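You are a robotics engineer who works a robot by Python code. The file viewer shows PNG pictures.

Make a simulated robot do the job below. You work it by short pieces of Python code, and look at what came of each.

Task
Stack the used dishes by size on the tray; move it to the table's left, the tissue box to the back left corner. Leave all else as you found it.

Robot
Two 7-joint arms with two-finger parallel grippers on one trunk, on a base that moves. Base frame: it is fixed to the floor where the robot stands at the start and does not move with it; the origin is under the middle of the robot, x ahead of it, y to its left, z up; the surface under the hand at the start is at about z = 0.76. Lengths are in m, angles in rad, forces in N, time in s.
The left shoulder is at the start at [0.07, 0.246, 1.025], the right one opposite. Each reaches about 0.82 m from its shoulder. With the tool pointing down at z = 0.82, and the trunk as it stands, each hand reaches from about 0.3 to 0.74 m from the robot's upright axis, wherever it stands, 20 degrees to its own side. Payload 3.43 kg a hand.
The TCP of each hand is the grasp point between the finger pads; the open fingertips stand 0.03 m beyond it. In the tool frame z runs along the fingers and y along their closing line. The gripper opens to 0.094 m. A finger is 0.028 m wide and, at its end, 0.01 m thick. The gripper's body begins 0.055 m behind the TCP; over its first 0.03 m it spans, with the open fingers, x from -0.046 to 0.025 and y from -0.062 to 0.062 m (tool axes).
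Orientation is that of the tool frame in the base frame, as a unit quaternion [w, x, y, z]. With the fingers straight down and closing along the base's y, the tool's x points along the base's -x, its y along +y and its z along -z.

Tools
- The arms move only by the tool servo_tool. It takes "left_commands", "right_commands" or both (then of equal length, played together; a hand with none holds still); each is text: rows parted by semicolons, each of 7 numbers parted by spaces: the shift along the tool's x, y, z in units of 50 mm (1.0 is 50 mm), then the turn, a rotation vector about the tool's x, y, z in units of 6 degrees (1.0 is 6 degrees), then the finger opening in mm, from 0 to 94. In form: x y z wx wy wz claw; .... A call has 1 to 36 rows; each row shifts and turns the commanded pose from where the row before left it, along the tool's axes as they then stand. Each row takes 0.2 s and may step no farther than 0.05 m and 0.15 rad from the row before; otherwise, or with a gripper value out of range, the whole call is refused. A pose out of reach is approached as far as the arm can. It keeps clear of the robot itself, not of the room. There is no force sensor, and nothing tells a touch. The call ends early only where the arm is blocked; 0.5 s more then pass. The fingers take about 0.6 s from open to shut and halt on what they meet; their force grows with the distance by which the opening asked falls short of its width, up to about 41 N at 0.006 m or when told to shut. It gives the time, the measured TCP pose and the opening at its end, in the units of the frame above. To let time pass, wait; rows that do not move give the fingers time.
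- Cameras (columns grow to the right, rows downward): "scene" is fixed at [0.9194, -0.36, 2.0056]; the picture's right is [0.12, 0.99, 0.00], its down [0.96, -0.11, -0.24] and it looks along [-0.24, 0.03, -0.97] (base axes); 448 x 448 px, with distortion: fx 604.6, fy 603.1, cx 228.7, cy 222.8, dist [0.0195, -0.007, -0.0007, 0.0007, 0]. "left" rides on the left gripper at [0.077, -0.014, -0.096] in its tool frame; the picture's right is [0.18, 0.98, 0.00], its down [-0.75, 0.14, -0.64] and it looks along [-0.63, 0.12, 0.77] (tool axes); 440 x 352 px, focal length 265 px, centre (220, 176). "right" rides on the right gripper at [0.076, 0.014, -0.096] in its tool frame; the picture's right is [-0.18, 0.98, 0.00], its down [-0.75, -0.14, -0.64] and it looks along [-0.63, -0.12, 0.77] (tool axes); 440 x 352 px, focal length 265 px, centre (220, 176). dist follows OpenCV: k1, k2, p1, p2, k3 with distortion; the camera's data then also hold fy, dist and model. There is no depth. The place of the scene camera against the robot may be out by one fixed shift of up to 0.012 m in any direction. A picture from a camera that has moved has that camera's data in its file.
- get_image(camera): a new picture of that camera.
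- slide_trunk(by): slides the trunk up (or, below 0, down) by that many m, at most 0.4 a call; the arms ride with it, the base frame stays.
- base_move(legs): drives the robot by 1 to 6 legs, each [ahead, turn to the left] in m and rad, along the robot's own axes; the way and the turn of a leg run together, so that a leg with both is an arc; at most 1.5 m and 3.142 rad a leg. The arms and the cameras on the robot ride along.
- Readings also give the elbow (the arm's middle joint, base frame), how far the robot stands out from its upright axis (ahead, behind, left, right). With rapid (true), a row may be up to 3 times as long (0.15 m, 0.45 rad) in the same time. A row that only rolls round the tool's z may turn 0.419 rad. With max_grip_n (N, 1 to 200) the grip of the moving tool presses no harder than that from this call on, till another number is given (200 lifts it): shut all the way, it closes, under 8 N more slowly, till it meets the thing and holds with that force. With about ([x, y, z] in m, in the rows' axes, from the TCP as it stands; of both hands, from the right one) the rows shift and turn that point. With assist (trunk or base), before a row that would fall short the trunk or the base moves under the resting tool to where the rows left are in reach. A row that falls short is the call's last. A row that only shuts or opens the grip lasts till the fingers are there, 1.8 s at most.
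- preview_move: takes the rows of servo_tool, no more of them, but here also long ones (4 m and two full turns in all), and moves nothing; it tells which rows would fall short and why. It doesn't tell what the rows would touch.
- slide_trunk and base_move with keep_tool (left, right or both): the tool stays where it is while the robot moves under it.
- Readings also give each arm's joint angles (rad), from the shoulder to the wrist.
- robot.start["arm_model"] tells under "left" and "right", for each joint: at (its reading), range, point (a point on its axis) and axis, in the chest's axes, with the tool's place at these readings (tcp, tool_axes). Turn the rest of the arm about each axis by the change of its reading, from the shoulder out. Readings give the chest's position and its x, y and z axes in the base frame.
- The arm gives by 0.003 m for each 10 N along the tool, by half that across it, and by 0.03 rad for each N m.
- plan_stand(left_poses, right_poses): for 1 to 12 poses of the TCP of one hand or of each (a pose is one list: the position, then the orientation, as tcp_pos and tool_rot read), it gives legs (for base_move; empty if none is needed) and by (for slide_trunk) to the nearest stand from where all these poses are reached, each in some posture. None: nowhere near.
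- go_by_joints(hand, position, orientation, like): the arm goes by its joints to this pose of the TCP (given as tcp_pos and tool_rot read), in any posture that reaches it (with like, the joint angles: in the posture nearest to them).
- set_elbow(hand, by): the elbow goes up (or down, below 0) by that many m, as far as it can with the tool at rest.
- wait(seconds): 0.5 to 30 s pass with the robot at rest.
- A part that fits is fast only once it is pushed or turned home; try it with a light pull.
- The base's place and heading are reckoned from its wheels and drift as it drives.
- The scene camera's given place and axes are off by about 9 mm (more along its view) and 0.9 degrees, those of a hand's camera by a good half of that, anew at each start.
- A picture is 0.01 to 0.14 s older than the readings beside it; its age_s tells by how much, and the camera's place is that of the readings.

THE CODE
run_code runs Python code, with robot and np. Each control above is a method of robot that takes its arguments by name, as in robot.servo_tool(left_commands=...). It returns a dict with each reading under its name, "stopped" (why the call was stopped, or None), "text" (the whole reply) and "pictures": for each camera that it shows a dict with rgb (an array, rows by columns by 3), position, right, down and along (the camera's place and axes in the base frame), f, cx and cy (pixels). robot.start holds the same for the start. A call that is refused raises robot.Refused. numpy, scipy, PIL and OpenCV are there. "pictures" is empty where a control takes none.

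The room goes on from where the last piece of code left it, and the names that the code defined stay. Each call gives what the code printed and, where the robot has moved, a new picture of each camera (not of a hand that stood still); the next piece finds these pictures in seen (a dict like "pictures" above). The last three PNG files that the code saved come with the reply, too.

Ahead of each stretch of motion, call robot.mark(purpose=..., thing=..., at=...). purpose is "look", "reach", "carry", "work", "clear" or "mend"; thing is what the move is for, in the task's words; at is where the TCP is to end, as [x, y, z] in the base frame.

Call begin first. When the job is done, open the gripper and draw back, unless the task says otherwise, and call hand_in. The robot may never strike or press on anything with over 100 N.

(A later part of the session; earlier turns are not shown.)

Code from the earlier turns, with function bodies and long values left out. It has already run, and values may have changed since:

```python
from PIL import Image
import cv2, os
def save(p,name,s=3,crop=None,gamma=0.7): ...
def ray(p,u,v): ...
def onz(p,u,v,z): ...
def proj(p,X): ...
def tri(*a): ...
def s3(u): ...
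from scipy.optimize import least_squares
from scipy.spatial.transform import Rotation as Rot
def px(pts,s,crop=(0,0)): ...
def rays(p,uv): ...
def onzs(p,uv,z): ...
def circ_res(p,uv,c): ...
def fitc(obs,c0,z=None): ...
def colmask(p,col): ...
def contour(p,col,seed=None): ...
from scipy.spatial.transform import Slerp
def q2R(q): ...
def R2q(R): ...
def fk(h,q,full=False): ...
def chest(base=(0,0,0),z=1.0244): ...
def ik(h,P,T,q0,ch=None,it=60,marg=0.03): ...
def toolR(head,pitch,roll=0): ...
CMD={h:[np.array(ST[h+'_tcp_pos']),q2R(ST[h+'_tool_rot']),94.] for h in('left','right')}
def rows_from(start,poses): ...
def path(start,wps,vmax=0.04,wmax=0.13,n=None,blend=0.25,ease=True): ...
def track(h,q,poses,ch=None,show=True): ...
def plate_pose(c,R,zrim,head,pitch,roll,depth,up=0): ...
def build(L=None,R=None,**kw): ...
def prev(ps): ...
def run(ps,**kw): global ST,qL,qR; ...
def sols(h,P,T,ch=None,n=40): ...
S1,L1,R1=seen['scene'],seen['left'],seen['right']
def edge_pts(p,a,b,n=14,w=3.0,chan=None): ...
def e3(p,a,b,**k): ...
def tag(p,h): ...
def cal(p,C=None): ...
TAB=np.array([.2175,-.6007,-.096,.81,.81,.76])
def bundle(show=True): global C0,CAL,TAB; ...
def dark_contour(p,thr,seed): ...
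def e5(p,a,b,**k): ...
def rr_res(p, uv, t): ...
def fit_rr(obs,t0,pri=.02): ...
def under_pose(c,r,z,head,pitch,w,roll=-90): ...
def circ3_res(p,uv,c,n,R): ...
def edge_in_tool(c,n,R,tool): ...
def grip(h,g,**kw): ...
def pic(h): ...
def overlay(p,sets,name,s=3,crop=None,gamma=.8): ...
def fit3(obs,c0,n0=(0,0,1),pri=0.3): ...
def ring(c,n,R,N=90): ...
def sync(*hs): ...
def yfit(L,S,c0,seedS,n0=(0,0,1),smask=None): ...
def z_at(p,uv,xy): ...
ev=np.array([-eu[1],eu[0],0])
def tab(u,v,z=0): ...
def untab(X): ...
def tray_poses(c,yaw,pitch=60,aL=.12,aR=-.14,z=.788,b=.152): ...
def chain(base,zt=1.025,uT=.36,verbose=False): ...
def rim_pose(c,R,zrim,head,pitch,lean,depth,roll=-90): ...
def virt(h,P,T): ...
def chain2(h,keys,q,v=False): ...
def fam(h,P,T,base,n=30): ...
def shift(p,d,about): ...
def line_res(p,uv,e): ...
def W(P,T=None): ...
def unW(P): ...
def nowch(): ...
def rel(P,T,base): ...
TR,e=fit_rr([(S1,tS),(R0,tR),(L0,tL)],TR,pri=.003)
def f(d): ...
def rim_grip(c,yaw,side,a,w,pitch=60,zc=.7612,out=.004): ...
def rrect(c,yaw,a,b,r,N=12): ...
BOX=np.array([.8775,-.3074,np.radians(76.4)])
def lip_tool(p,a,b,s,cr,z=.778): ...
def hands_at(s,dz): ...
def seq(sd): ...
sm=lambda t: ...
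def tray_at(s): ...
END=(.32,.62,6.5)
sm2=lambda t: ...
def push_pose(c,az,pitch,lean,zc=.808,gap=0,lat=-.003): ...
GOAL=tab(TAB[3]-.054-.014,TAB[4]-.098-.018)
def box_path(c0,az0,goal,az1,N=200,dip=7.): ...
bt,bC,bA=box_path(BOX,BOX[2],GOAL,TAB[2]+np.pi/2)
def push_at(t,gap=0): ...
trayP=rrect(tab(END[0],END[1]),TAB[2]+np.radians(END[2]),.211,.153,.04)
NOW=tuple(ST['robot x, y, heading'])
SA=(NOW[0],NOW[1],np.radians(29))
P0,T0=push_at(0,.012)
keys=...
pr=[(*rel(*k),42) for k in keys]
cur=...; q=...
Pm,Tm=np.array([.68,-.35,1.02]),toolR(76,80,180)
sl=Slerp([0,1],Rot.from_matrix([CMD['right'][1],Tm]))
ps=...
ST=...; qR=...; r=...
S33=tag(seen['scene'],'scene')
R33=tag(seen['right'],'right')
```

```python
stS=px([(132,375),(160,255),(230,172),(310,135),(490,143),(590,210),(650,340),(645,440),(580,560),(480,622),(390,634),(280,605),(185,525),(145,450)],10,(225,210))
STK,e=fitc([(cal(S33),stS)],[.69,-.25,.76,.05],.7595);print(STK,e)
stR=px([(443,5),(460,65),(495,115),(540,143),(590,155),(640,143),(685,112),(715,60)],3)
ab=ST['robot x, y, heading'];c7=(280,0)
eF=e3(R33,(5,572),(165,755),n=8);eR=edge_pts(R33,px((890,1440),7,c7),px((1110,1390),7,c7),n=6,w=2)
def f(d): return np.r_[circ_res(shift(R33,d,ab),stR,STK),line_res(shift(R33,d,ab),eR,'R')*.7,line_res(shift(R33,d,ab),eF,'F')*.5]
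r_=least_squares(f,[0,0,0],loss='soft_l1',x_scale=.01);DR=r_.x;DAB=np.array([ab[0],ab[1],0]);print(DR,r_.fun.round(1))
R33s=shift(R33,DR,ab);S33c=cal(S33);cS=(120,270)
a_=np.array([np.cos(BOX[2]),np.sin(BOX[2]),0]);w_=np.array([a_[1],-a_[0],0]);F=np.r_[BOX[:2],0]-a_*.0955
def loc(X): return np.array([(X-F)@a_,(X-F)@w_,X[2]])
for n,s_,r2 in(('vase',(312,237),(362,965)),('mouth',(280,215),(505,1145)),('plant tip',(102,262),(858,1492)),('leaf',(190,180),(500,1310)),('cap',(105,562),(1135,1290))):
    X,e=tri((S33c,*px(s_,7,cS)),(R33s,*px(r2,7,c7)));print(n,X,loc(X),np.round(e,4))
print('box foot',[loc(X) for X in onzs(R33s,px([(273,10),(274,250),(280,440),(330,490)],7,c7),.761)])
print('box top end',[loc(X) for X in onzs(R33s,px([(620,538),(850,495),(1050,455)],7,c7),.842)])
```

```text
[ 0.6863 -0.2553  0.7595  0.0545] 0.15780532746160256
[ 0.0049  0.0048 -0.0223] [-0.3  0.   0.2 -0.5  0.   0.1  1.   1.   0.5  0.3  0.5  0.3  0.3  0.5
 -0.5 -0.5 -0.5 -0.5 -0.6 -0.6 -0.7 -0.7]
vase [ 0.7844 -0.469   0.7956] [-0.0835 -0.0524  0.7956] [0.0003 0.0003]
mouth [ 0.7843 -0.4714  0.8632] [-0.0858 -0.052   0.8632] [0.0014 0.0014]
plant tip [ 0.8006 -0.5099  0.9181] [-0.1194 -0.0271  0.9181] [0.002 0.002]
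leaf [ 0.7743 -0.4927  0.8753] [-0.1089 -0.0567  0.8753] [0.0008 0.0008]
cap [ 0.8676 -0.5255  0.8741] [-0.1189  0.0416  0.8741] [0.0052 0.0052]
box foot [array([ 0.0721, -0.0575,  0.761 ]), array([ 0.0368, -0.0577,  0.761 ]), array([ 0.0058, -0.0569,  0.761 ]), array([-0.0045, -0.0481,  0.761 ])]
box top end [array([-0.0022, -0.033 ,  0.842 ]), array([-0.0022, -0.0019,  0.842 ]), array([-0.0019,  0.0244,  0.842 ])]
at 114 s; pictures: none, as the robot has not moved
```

```python
def push_at(t,gap=0):
    c=[np.interp(t,bt,bC[:,0]),np.interp(t,bt,bC[:,1])]
    return W(*push_pose(c,np.interp(t,bt,bA),80-20*sm(np.clip((t-.1)/.6,0,1)),22*sm(np.clip((t-.1)/.8,0,1)),zc=.818,gap=gap+.003,lat=-.001))
sync()
P0,T0=push_at(0,.008);print(P0)
ps=build(R=[(P0+[-.03,.012,.165],T0,42),(P0+[0,0,.125],T0,42,.8),(P0+[0,0,.05],T0,42,.6)])
r=prev({'right':ps['right']+[(P0,T0,42)]+[(*push_at(t),42) for t in np.linspace(.1,1,10)]})
if 'every row' in r['text']:
    robot.mark(purpose='reach',thing='tissue box',at=P0.tolist())
    r=run(ps);R34=pic('right');S34=pic('scene')
    Bt=np.c_[rrect(BOX,BOX[2],.0955,.0515,.02),np.full(384,.843)]
    overlay(R34,[proj(shift(R34,DR,ab),Bt),proj(cal(R34),[P0+T0@[x,y,.03] for x in(-.014,.014) for y in np.r_[np.linspace(.021,.031,6),-np.linspace(.021,.031,6)]])],'r.png',gamma=.6)
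```

```text
[ 0.8517 -0.4185  0.8451]
every row is in reach
right at [ 0.85   -0.4192  0.8953] err [-0.0017 -0.0007  0.0002] rot err [ 0.0031 -0.0031  0.0029] open 0.0414 q [ 2.361  0.663 -0.946  0.983  0.969 -1.567  1.548]
t 116.7 stopped None chest [0.1539, 0.0025, 1.0256]
at 117 s; pictures: scene, right, r.png
```

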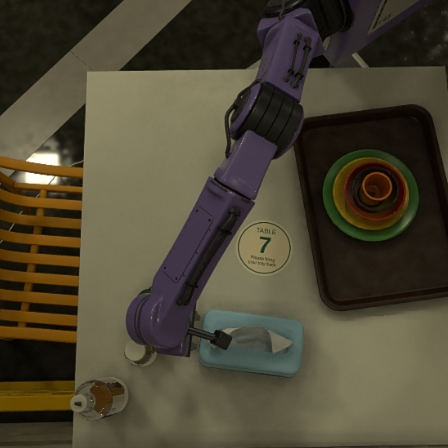

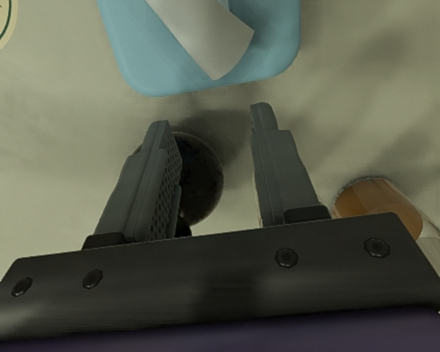

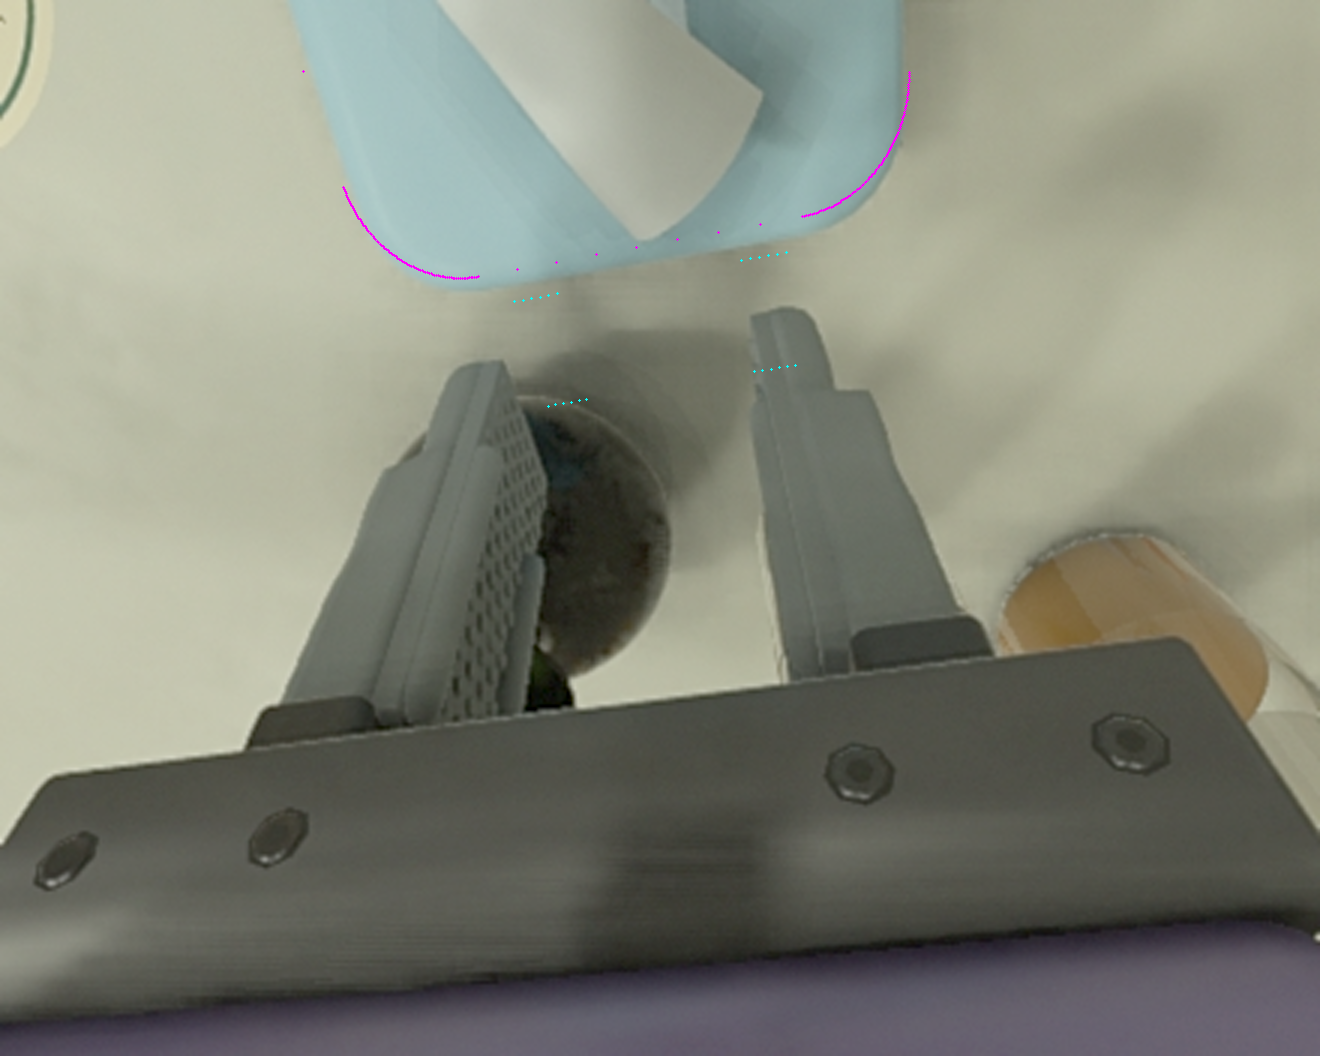

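```python
sync('right')
ps=build(R=[(P0,T0,42,.35)])
r=run(ps)
tt=[0,.012,.035,.07,.11,.155,.2,.25,.3,.35,.4,.445,.48,.5]
pa=[(*push_at(0,.003),42)]+[(*push_at(t),42) for t in tt[1:]]
robot.mark(purpose='work',thing='tissue box',at=push_at(1)[0].tolist())
r=run({'right':pa});R35=pic('right');S35=pic('scene')
def box_ring(t,z=.843):
    c=[np.interp(t,bt,bC[:,0]),np.interp(t,bt,bC[:,1])];return np.c_[rrect(c,np.interp(t,bt,bA),.0955,.0515,.02),np.full(384,z)]
overlay(R35,[proj(shift(R35,DR,ab),box_ring(.5))],'r.png',gamma=.6);overlay(S35,[proj(cal(S35),box_ring(.5))],'s.png',4,(180,260,448,448),gamma=.6)
```

```text
right at [ 0.8522 -0.4178  0.8469] err [0.0005 0.0007 0.0018] rot err [ 0.0036  0.0003 -0.004 ] open 0.0414 q [ 2.272  0.7   -0.887  0.995  0.96  -1.461  1.489]
t 118.2 stopped None chest [0.154, 0.0025, 1.0256]
right at [ 0.9168 -0.2501  0.8388] err [ 0.0033 -0.0006 -0.0002] rot err [-0.0041  0.0049 -0.0047] open 0.0414 q [ 2.304  0.506 -0.66   1.243  1.101 -1.072  1.398]
t 121.3 stopped None chest [0.1532, 0.0039, 1.0229]
at 121 s; pictures: scene, right, r.png, s.png
```

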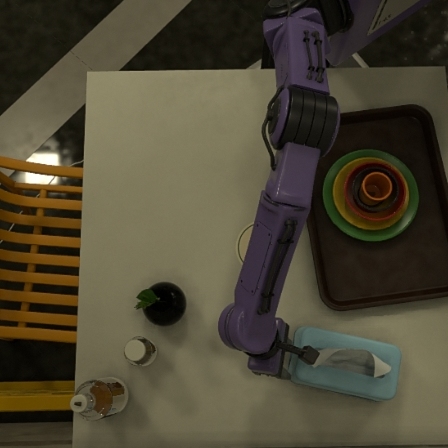

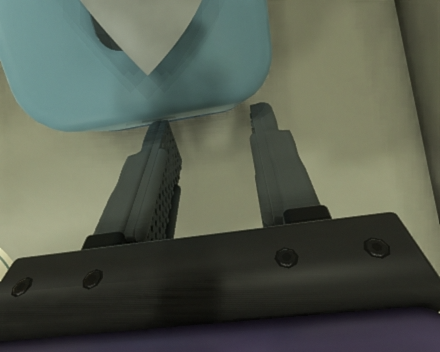

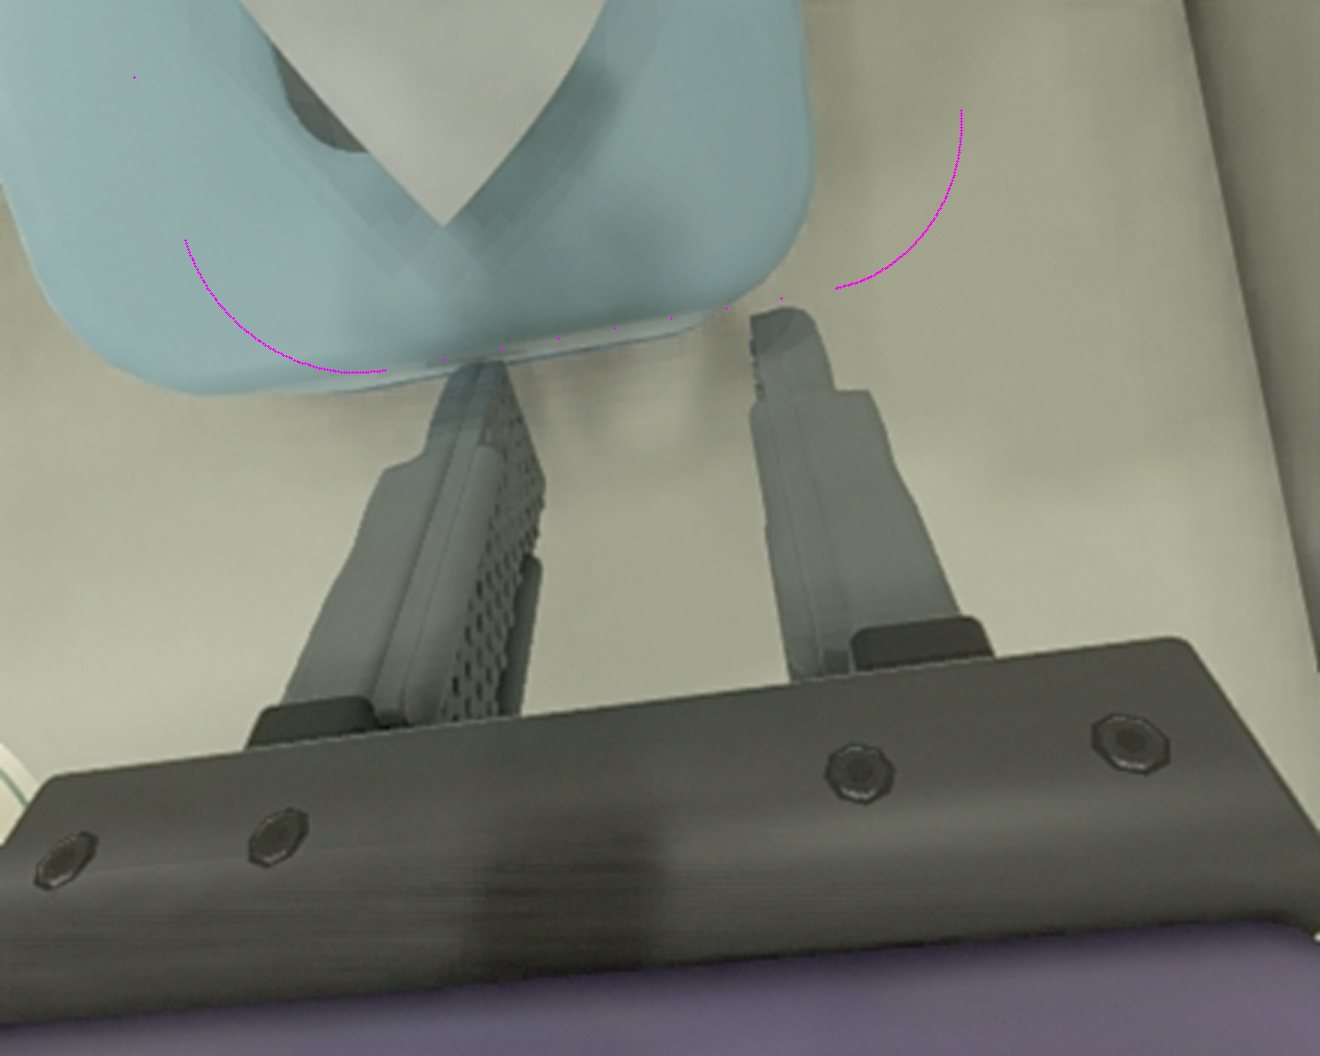

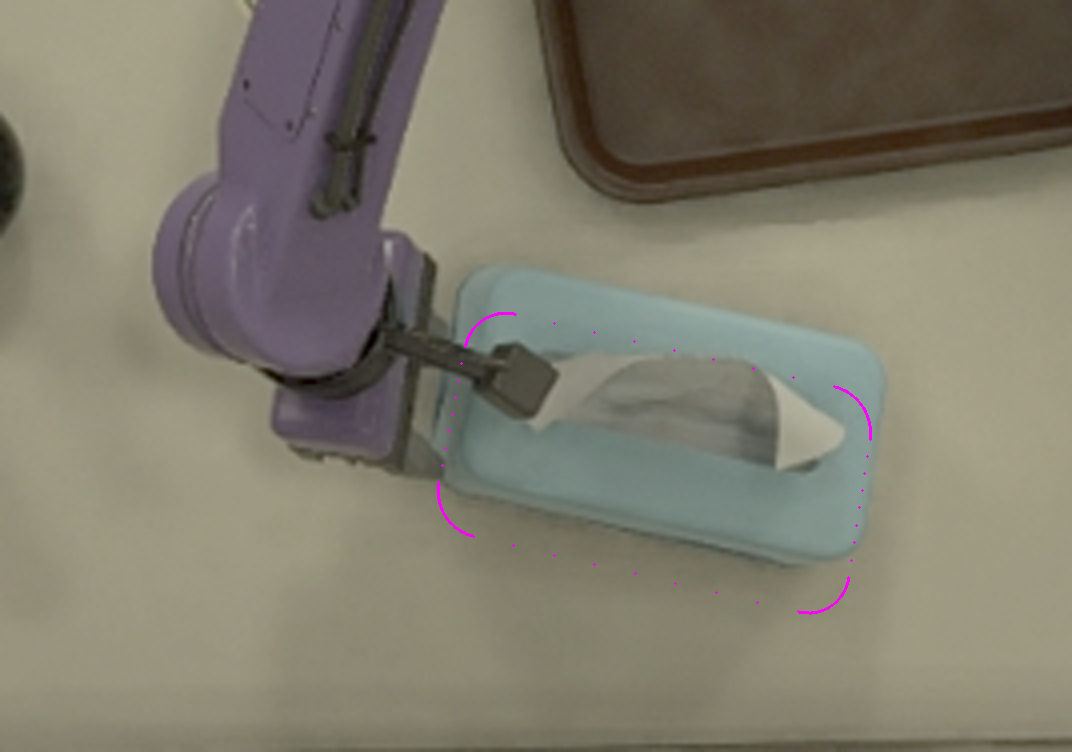

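```python
def fit_box(obs,x0):
    r_=least_squares(lambda t:np.concatenate([rr_res(p,uv,np.r_[t[0],t[1],z,t[2],a,b,rr,0,0]) for p,uv,z,a,b,rr in obs]),x0,loss='soft_l1',x_scale=.01);return r_.x,np.sqrt(np.mean(r_.fun**2))
cB=(180,260)
top=px([(530,268),(650,293),(780,323),(850,340),(880,362),(886,390),(875,460),(862,525),(845,552),(815,557),(700,530),(600,505),(490,478)],4,cB)
B1,e=fit_box([(cal(S35),top,.843,.0948,.0509,.0195)],[.92,-.14,1.25]);print(B1,np.degrees(B1[2]),e,untab(B1))
topR=px([(3,190),(40,290),(110,365),(200,394),(300,385),(740,300),(795,245),(815,160),(803,10)],3)
B1r,e=fit_box([(shift(R35,DR,ab),topR,.84,.0965,.052,.0195)],[.92,-.14,1.25]);print(B1r,np.degrees(B1r[2]),e,untab(B1r))
print('back edge by right cam',[untab(X) for X in onzs(shift(R35,DR,ab),e3(R35,(1185,5),(1315,640),n=3),.759)])
P,T=R35['tool'];C=unW(P+T@[.014,0,.03]);a=np.array([np.cos(B1[2]),np.sin(B1[2]),0]);print('contact along, lateral',(C-np.r_[B1[:2],0])@a,(C-np.r_[B1[:2],0])@[a[1],-a[0],0])
```

```text
[ 0.9357 -0.1344  1.2316] 70.56721201996328 0.4535960304111316 [0.6447 0.5276]
[ 0.94   -0.1389  1.2257] 70.22672605565533 0.4122632371882638 [0.6494 0.5235]
back edge by right cam [array([0.8034, 0.4369]), array([0.8023, 0.358 ]), array([0.8012, 0.2595])]
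contact along, lateral -0.10195781867932362 0.027740873106751187
at 121 s; pictures: none, as the robot has not moved
```

```python
sync('right')
Bc=(B1[:2]*.6+B1r[:2]*.4);az0=np.radians(70.5);az1=np.radians(76)
tt=np.linspace(0,1,101);az=az0+(az1-az0)*sm(tt)
d=np.c_[np.cos(az),np.sin(az)];cum=np.r_[[[0,0]],np.cumsum((d[1:]+d[:-1])/2,0)]/100
Lp=(.685-untab(Bc)[1])/(cum[-1]@ev[:2]);C2=Bc+cum*Lp;print(Lp,C2[-1],untab(C2[-1]))
def p2(t,gap=0,lat=0):
    i=int(round(t*100));return W(*push_pose(C2[i],az[i],65,11,zc=.818,gap=gap+.004,lat=lat))
pa=[(*p2(0,.005,.02),42),(*p2(0,.006,.008),42),(*p2(0,.003,.001),42)]+[(*p2(t),42) for t in(.03,.1,.2,.32,.44,.56,.68,.8,.9,.97,1)]
print(CMD['right'][0],pa[0][0]);r=prev({'right':pa})
if 'every row' in r['text']:
    robot.mark(purpose='work',thing='tissue box',at=pa[-1][0].tolist())
    r=run({'right':pa});R36=pic('right');S36=pic('scene')
    Bt=np.c_[rrect(C2[-1],az1,.0955,.0515,.02),np.full(384,.843)]
    overlay(R36,[proj(shift(R36,DR,ab),Bt)],'r.png',gamma=.6);overlay(S36,[proj(cal(S36),Bt)],'s.png',5,(280,280,448,448),gamma=.6)
```

```text
0.16238659094761704 [0.9842 0.0192] [0.6788 0.685 ]
[ 0.9168 -0.2501  0.8388] [ 0.9101 -0.252   0.8389]
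every row is in reach
right at [ 0.9477 -0.0857  0.8398] err [0.0003 0.0024 0.0009] rot err [-0.0011 -0.0011 -0.0061] open 0.0414 q [ 2.154  0.281 -0.475  1.131  1.11  -1.018  1.592]
t 124.7 stopped None chest [0.1539, 0.0039, 1.0248]
at 125 s; pictures: scene, right, r.png, s.png
```

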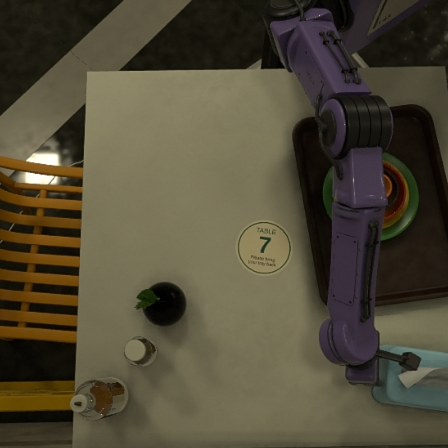

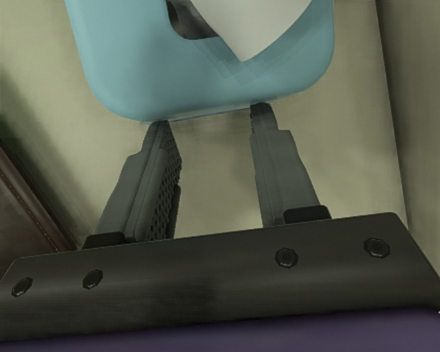

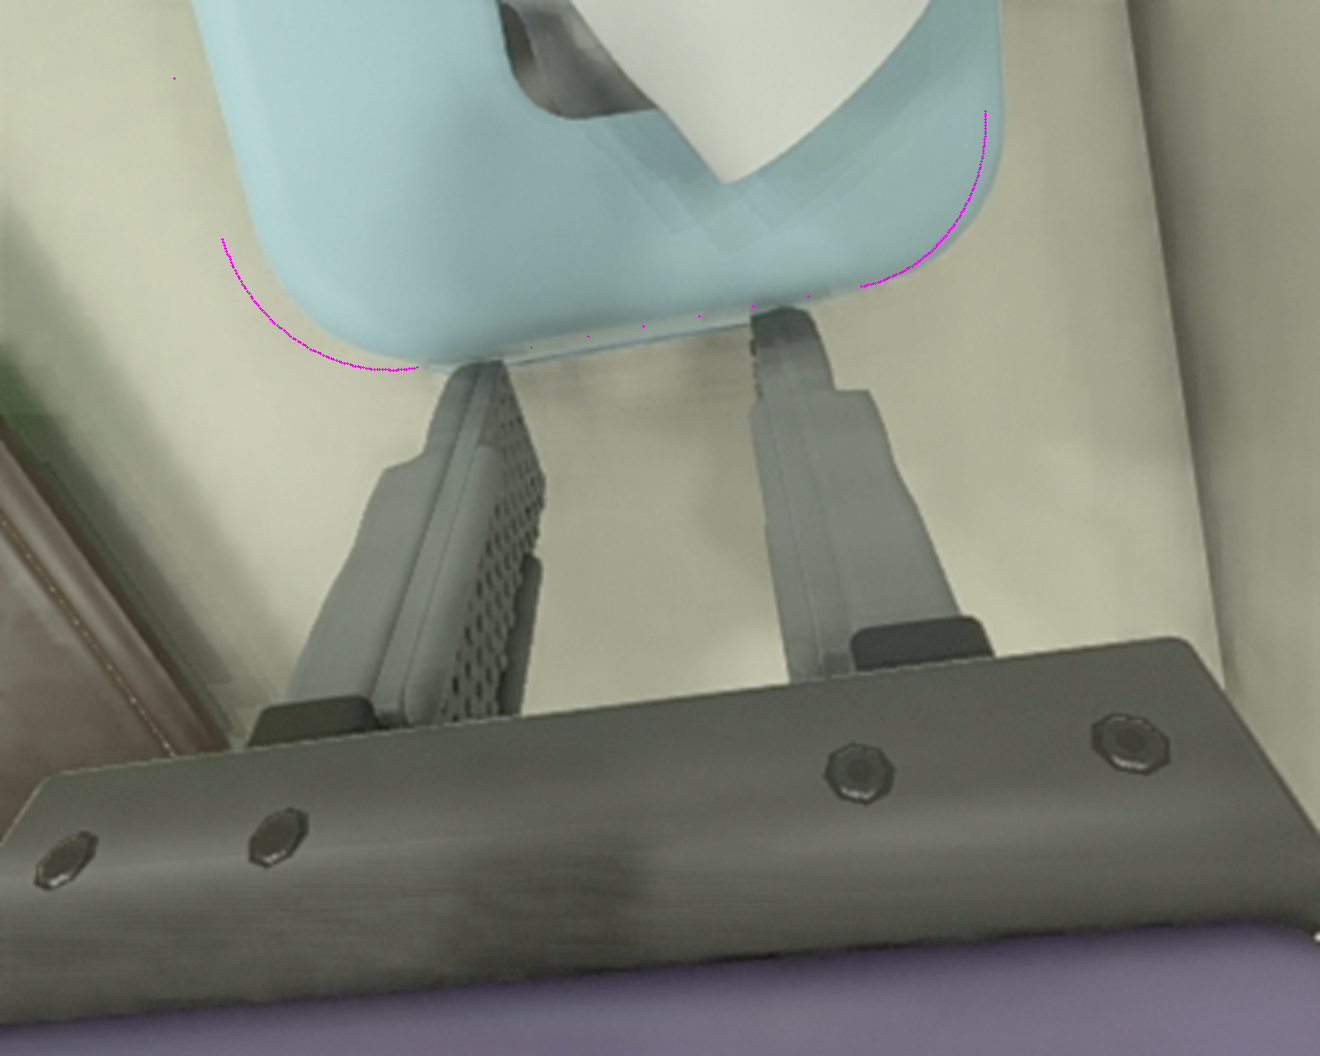

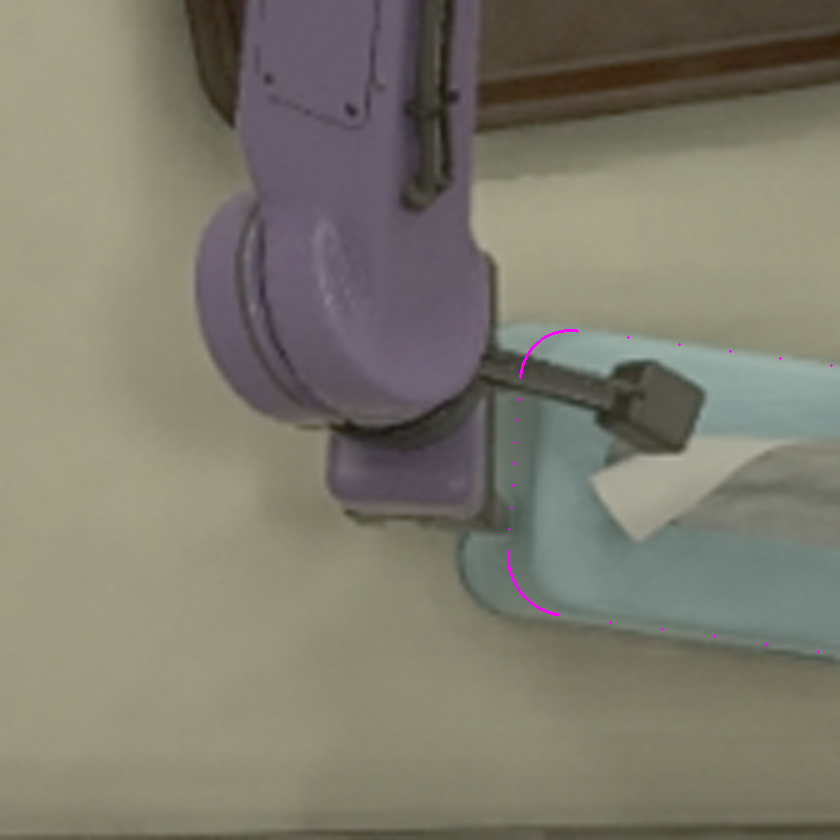

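```python
sync('right');P0,T0,_=CMD['right']
def front_pose(u,v=.688,zc=.812):
    T=toolR(np.degrees(TAB[2]),62,0);return W(tab(u,v,zc)-T@[-.014,0,.03],T)
Pf,Tf=front_pose(.603);Pe,_=front_pose(.678);print(Pf,Pe)
sl=Slerp([0,1],Rot.from_matrix([T0,Tf]))
ps=build(R=[(P0+[-.012,-.016,.02],sl(.04).as_matrix(),42,.6),(P0+[-.045,-.01,.06],sl(.35).as_matrix(),56),(Pf+[-.012,-.02,.05],sl(.85).as_matrix(),80),(Pf+[-.005,0,.015],Tf,84),(Pf,Tf,84,.5)],wmax=.135)
track('right',qR,ps['right']+[(Pe,Tf,84)],nowch());r=prev({'right':ps['right']+[(Pe,Tf,84)]});print(len(ps['right']))
if 'every row' in r['text']:
    robot.mark(purpose='reach',thing='tissue box',at=Pf.tolist())
    r=run(ps);R37=pic('right');S37=pic('scene')
    overlay(R37,[proj(shift(R37,DR,ab),np.c_[rrect(C2[-1],az1,.099,.055,.02),np.full(384,.761)]),proj(shift(R37,DR,ab),[tab(u,TAB[4],.759) for u in np.arange(.45,.8,.004)])],'r.png',gamma=.6)
```

```text
[0.877  0.0429 0.8319] [0.9518 0.0377 0.8319]
right err 0.0001 q [ 2.0291 -0.1404 -0.4917  1.0655  0.5896 -0.7271  0.5044] elbow [ 0.5585 -0.0139  1.1292]
every row is in reach
17
right at [0.8739 0.0405 0.8314] err [-0.0031 -0.0024 -0.0005] rot err [ 0.0014 -0.0003  0.0065] open 0.0844 q [ 2.253 -0.269 -0.379  1.491  0.55  -0.51   0.428]
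t 129.0 stopped None chest [0.1544, 0.0043, 1.0269]
at 129 s; pictures: scene, right, r.png
```

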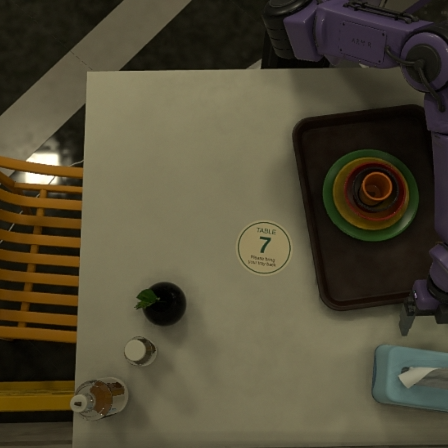

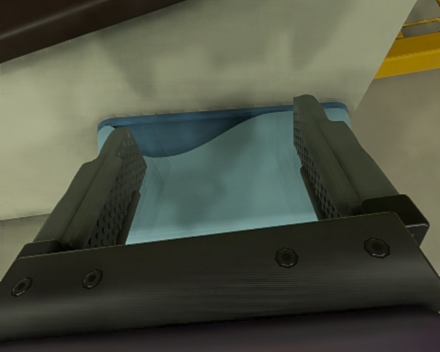

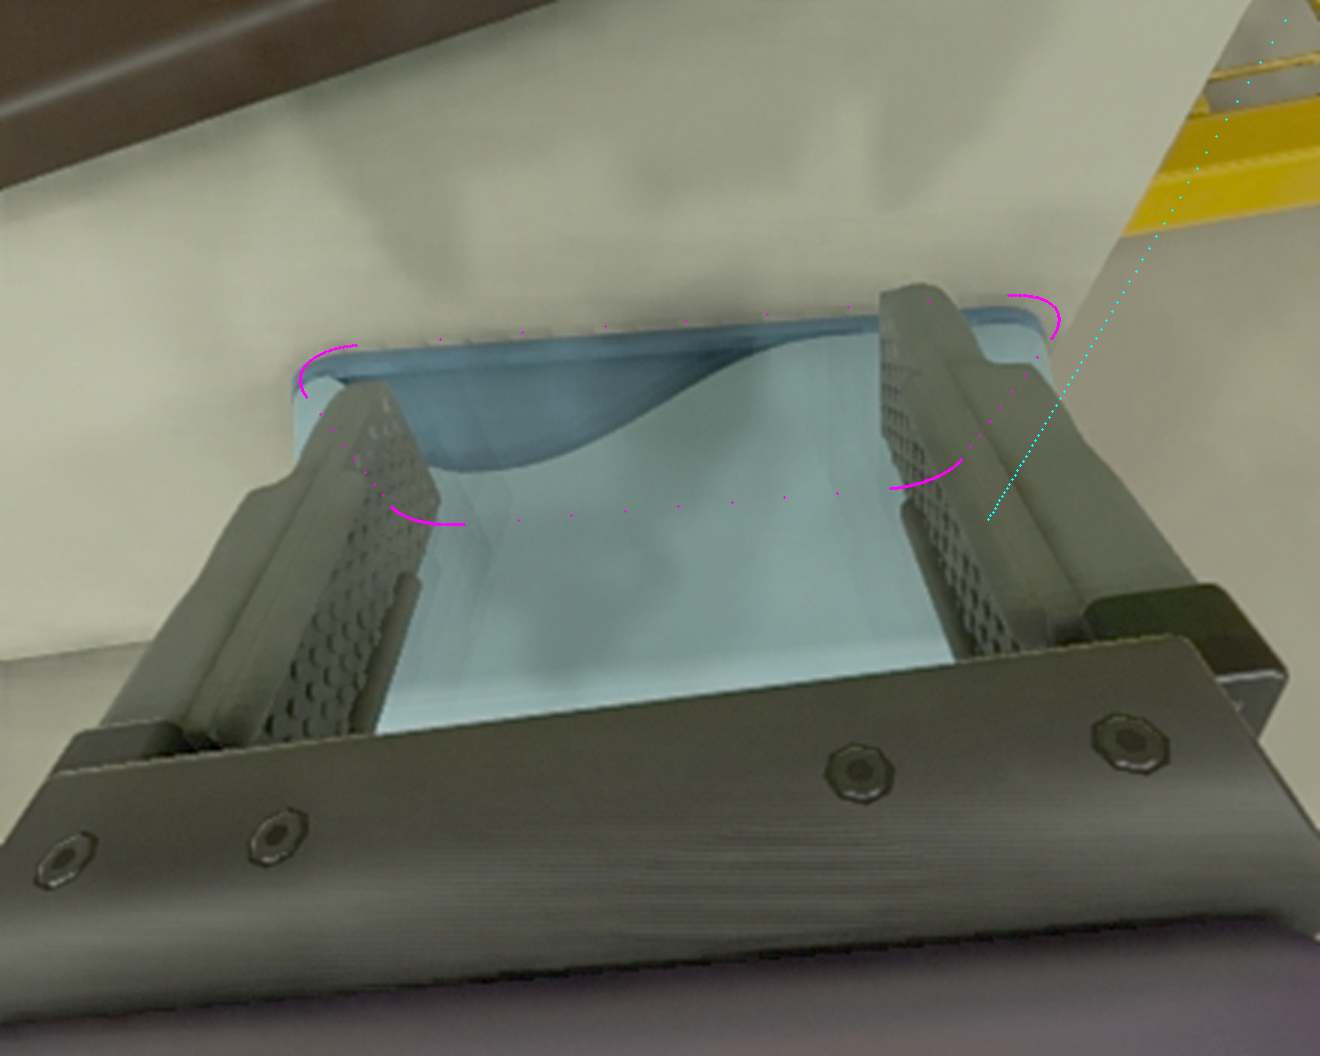

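```python
sync('right')
Pa,_=front_pose(.613,.688,.799);Pe,_=front_pose(.678,.686,.799)
robot.mark(purpose='work',thing='tissue box',at=Pe.tolist())
r=run(build(R=[(Pa,Tf,84,.35),(Pe,Tf,84,.3)]))
R38=pic('right');S38=pic('scene');save(R38,'r.png',3,gamma=.6);save(S38,'s.png',5,(280,280,448,448),gamma=.6)
```

```text
right at [0.9524 0.0349 0.8197] err [ 0.0007 -0.0008  0.0008] rot err [0.0015 0.0016 0.0064] open 0.0844 q [ 2.011 -0.113 -0.457  1.054  0.536 -0.698  0.513]
t 131.3 stopped None chest [0.1542, 0.0044, 1.0269]
at 131 s; pictures: scene, right, r.png, s.png
```

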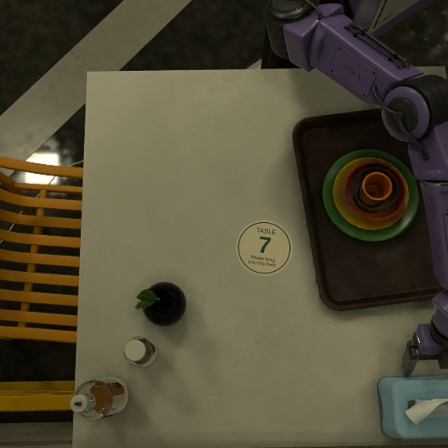

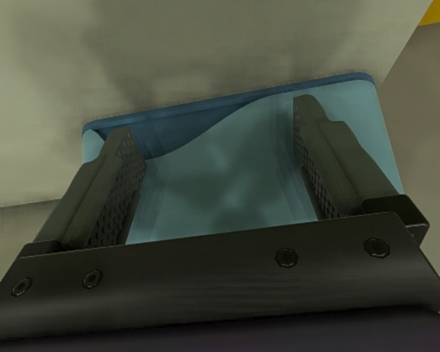

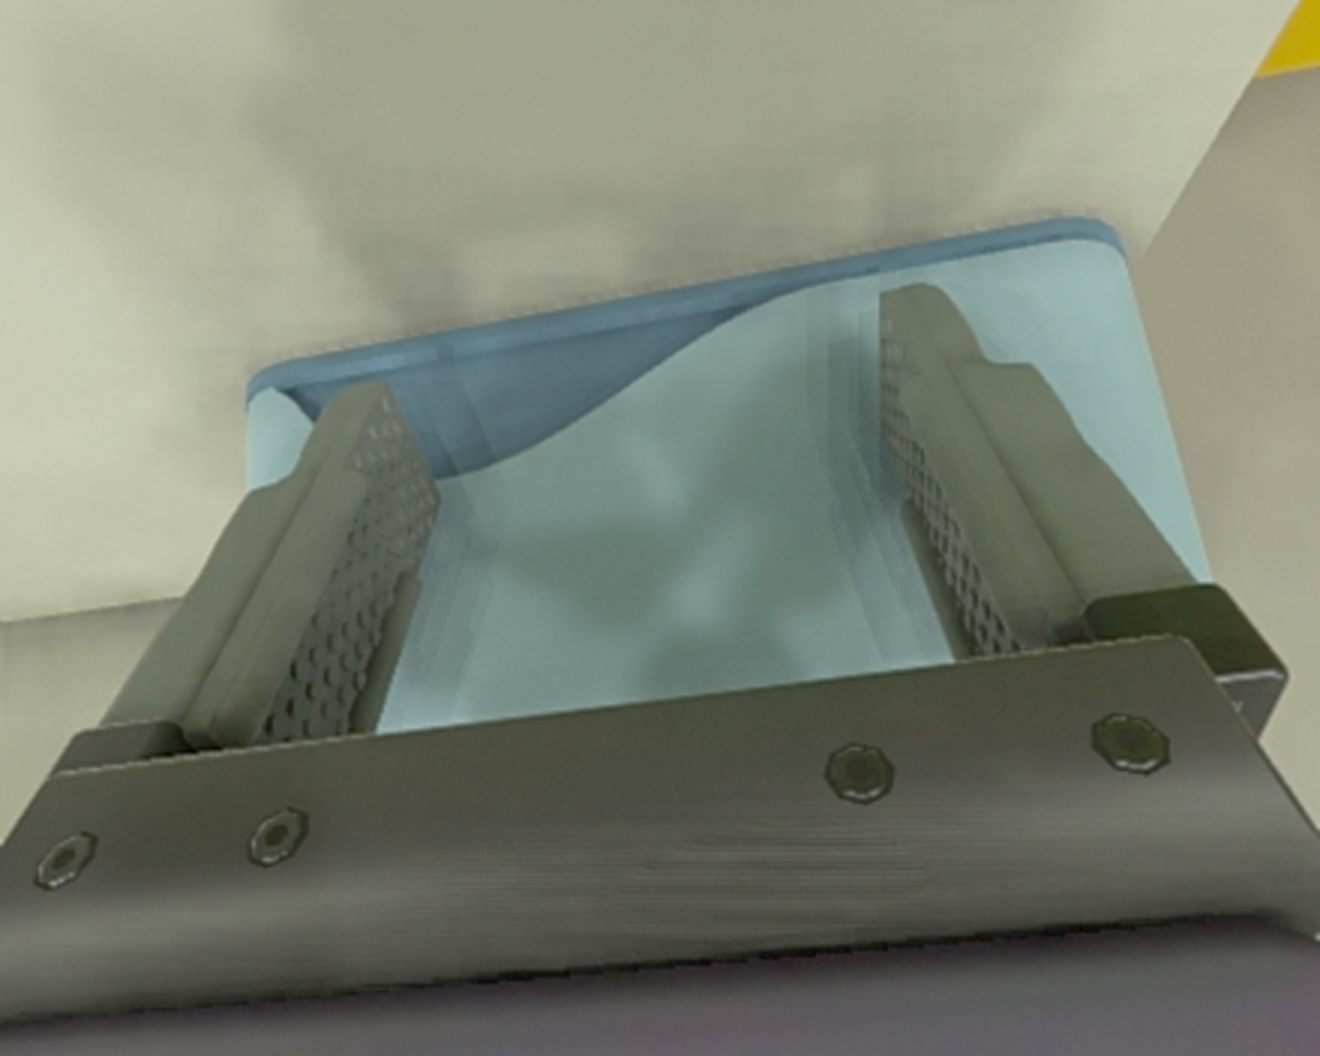

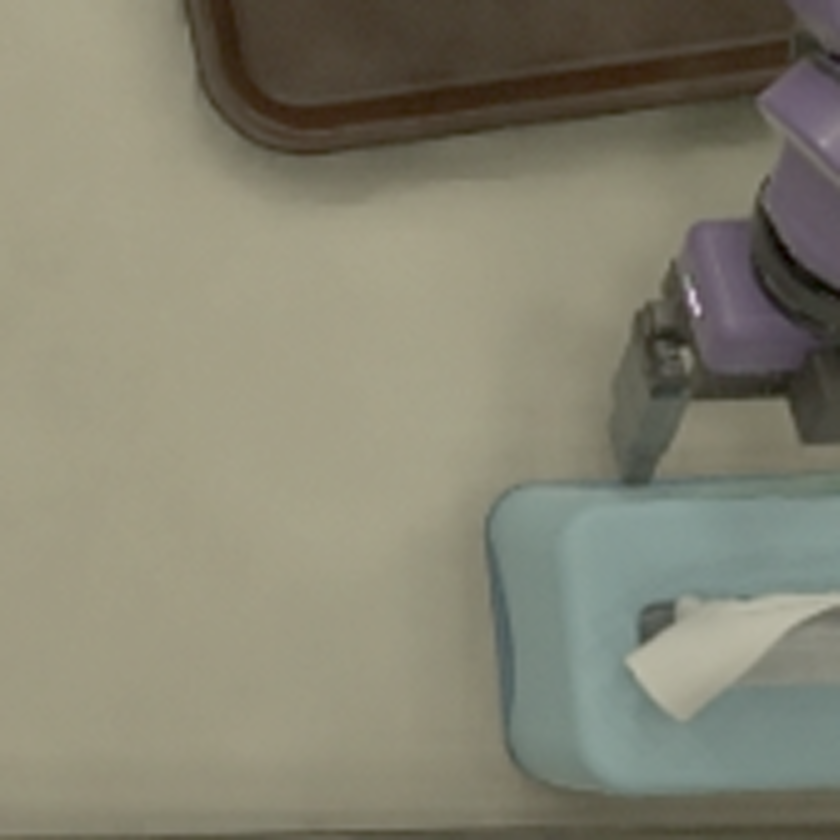

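```python
sync()
P0=CMD['right'][0].copy();Pz=np.array([.68,-.19,1.0])
ps=build(R=[(P0+[-.05,-.005,.05],Tf,88,.7),(np.array([.82,-.06,.96]),toolR(-5,70,0),94),(Pz,toolR(0,80,0),94)])
ps['left']=[(CMD['left'][0],CMD['left'][1],min(94,60+5*(i+1))) for i in range(len(ps['right']))]
r=prev(ps)
if 'every row' in r['text']:
    robot.mark(purpose='clear',thing='tissue box',at=Pz.tolist())
    r=run(ps)
S39=pic('scene');R39=pic('right');save(S39,'s.png',3,gamma=.65)
d=np.abs(S39['rgb'].astype(float)-S1['rgb'].astype(float)).mean(2)
Image.fromarray(cv2.resize(np.clip(d*5,0,255).astype(np.uint8),None,fx=2,fy=2)).save('d.png')
Sc=cal(S39)
g=fitc([(Sc,contour(S39,'grn',(335,200)))],[.6,-.02,.78,.1],.7817);print('stack',g,untab(g[0]))
tS2=np.r_[e3(S39,(890,420),(955,880),w=2),e3(S39,(1020,928),(1335,895),w=2),e3(S39,(930,350),(1220,315),w=2),e3(S39,(1300,380),(1338,520),w=2)]
r_=least_squares(lambda t:rr_res(Sc,tS2,np.r_[t[0],t[1],.779,t[2],TR[4:7],0,0]),[.62,-.01,0.02],loss='soft_l1',x_scale=.01);t=r_.x
U=np.array([untab(p) for p in rrect(t,t[2],*TR[4:7])]);print('tray centre',untab(t),'u',U[:,0].min(),U[:,0].max(),'v',U[:,1].min(),U[:,1].max(),np.sqrt(np.mean(r_.fun**2)))
R38s=shift(R38,DR,ab)
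print('box foot',[untab(X) for X in onzs(R38s,px([(247,395),(300,355),(700,282),(1070,217),(1122,245)],3),.76)],'left edge',[untab(X) for X in onzs(R38s,px([(1295,5),(1145,250)],3),.759)],'back edge',untab(onz(R38s,*px((90,610),3),.759)))
```

```text
every row is in reach
right at [ 0.6784 -0.1875  0.9983] err [-0.0016  0.0025 -0.0017] rot err [-0.0016 -0.0017 -0.0042] open 0.0938 q [ 2.581  1.714  1.143  2.171 -0.318 -2.74   2.189]
left at [0.252  0.4298 0.97  ] err [-0.0001  0.0002 -0.0005] rot err [ 0.0003  0.0002 -0.0012] open 0.0939 q [ 2.597  1.941  1.182  2.51   1.059  2.32  -2.473]
t 137.4 stopped None chest [0.1543, 0.0042, 1.0266]
stack (array([ 0.6027, -0.0203,  0.7817,  0.0946]), np.float64(3.8487447381940947)) [0.3026 0.6105]
tray centre [0.3218 0.6231] u 0.0993561487034527 0.5441545940228036 v 0.4516588726804374 0.7945333949551459 0.8045795499749188
box foot [array([0.6868, 0.5917]), array([0.6762, 0.6115]), array([0.6758, 0.6998]), array([0.6762, 0.7732]), array([0.6879, 0.7872])] left edge [array([0.6388, 0.7947]), array([0.6923, 0.7938])] back edge [0.8034 0.4465]
at 137 s; pictures: scene, right, left, s.png, d.png
```

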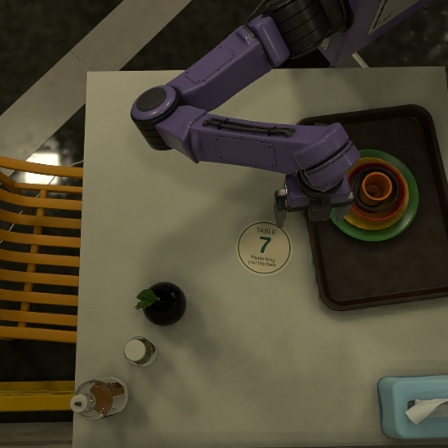

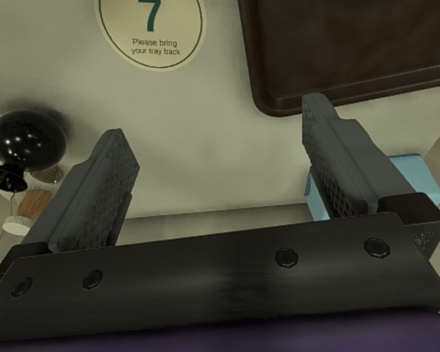

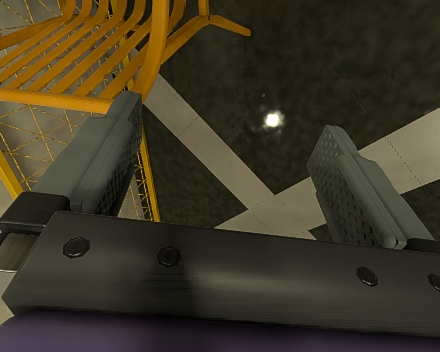

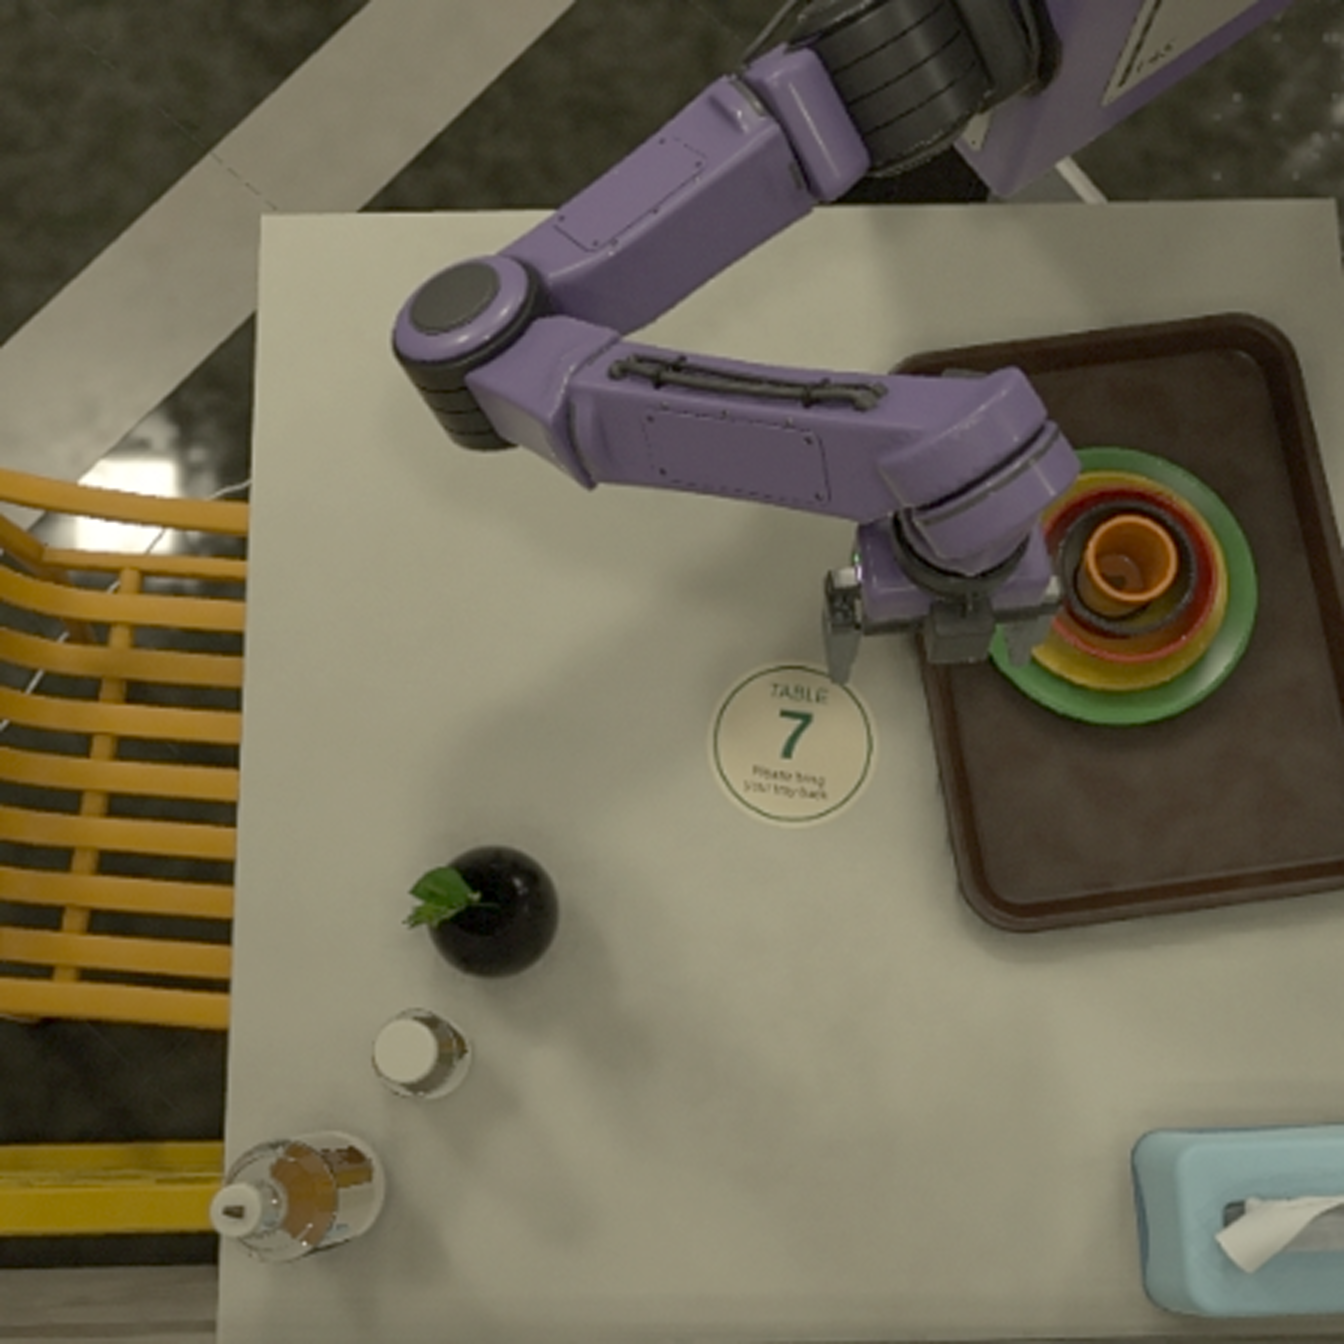

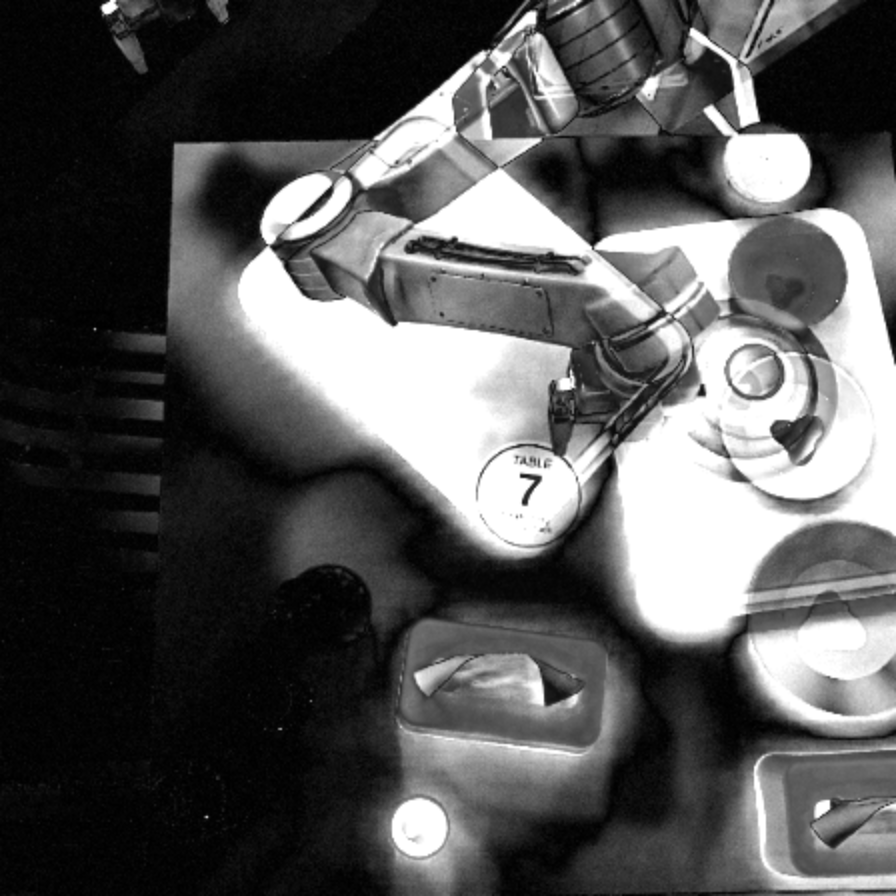

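Request:
hand_in()

```text
Handed in.
```

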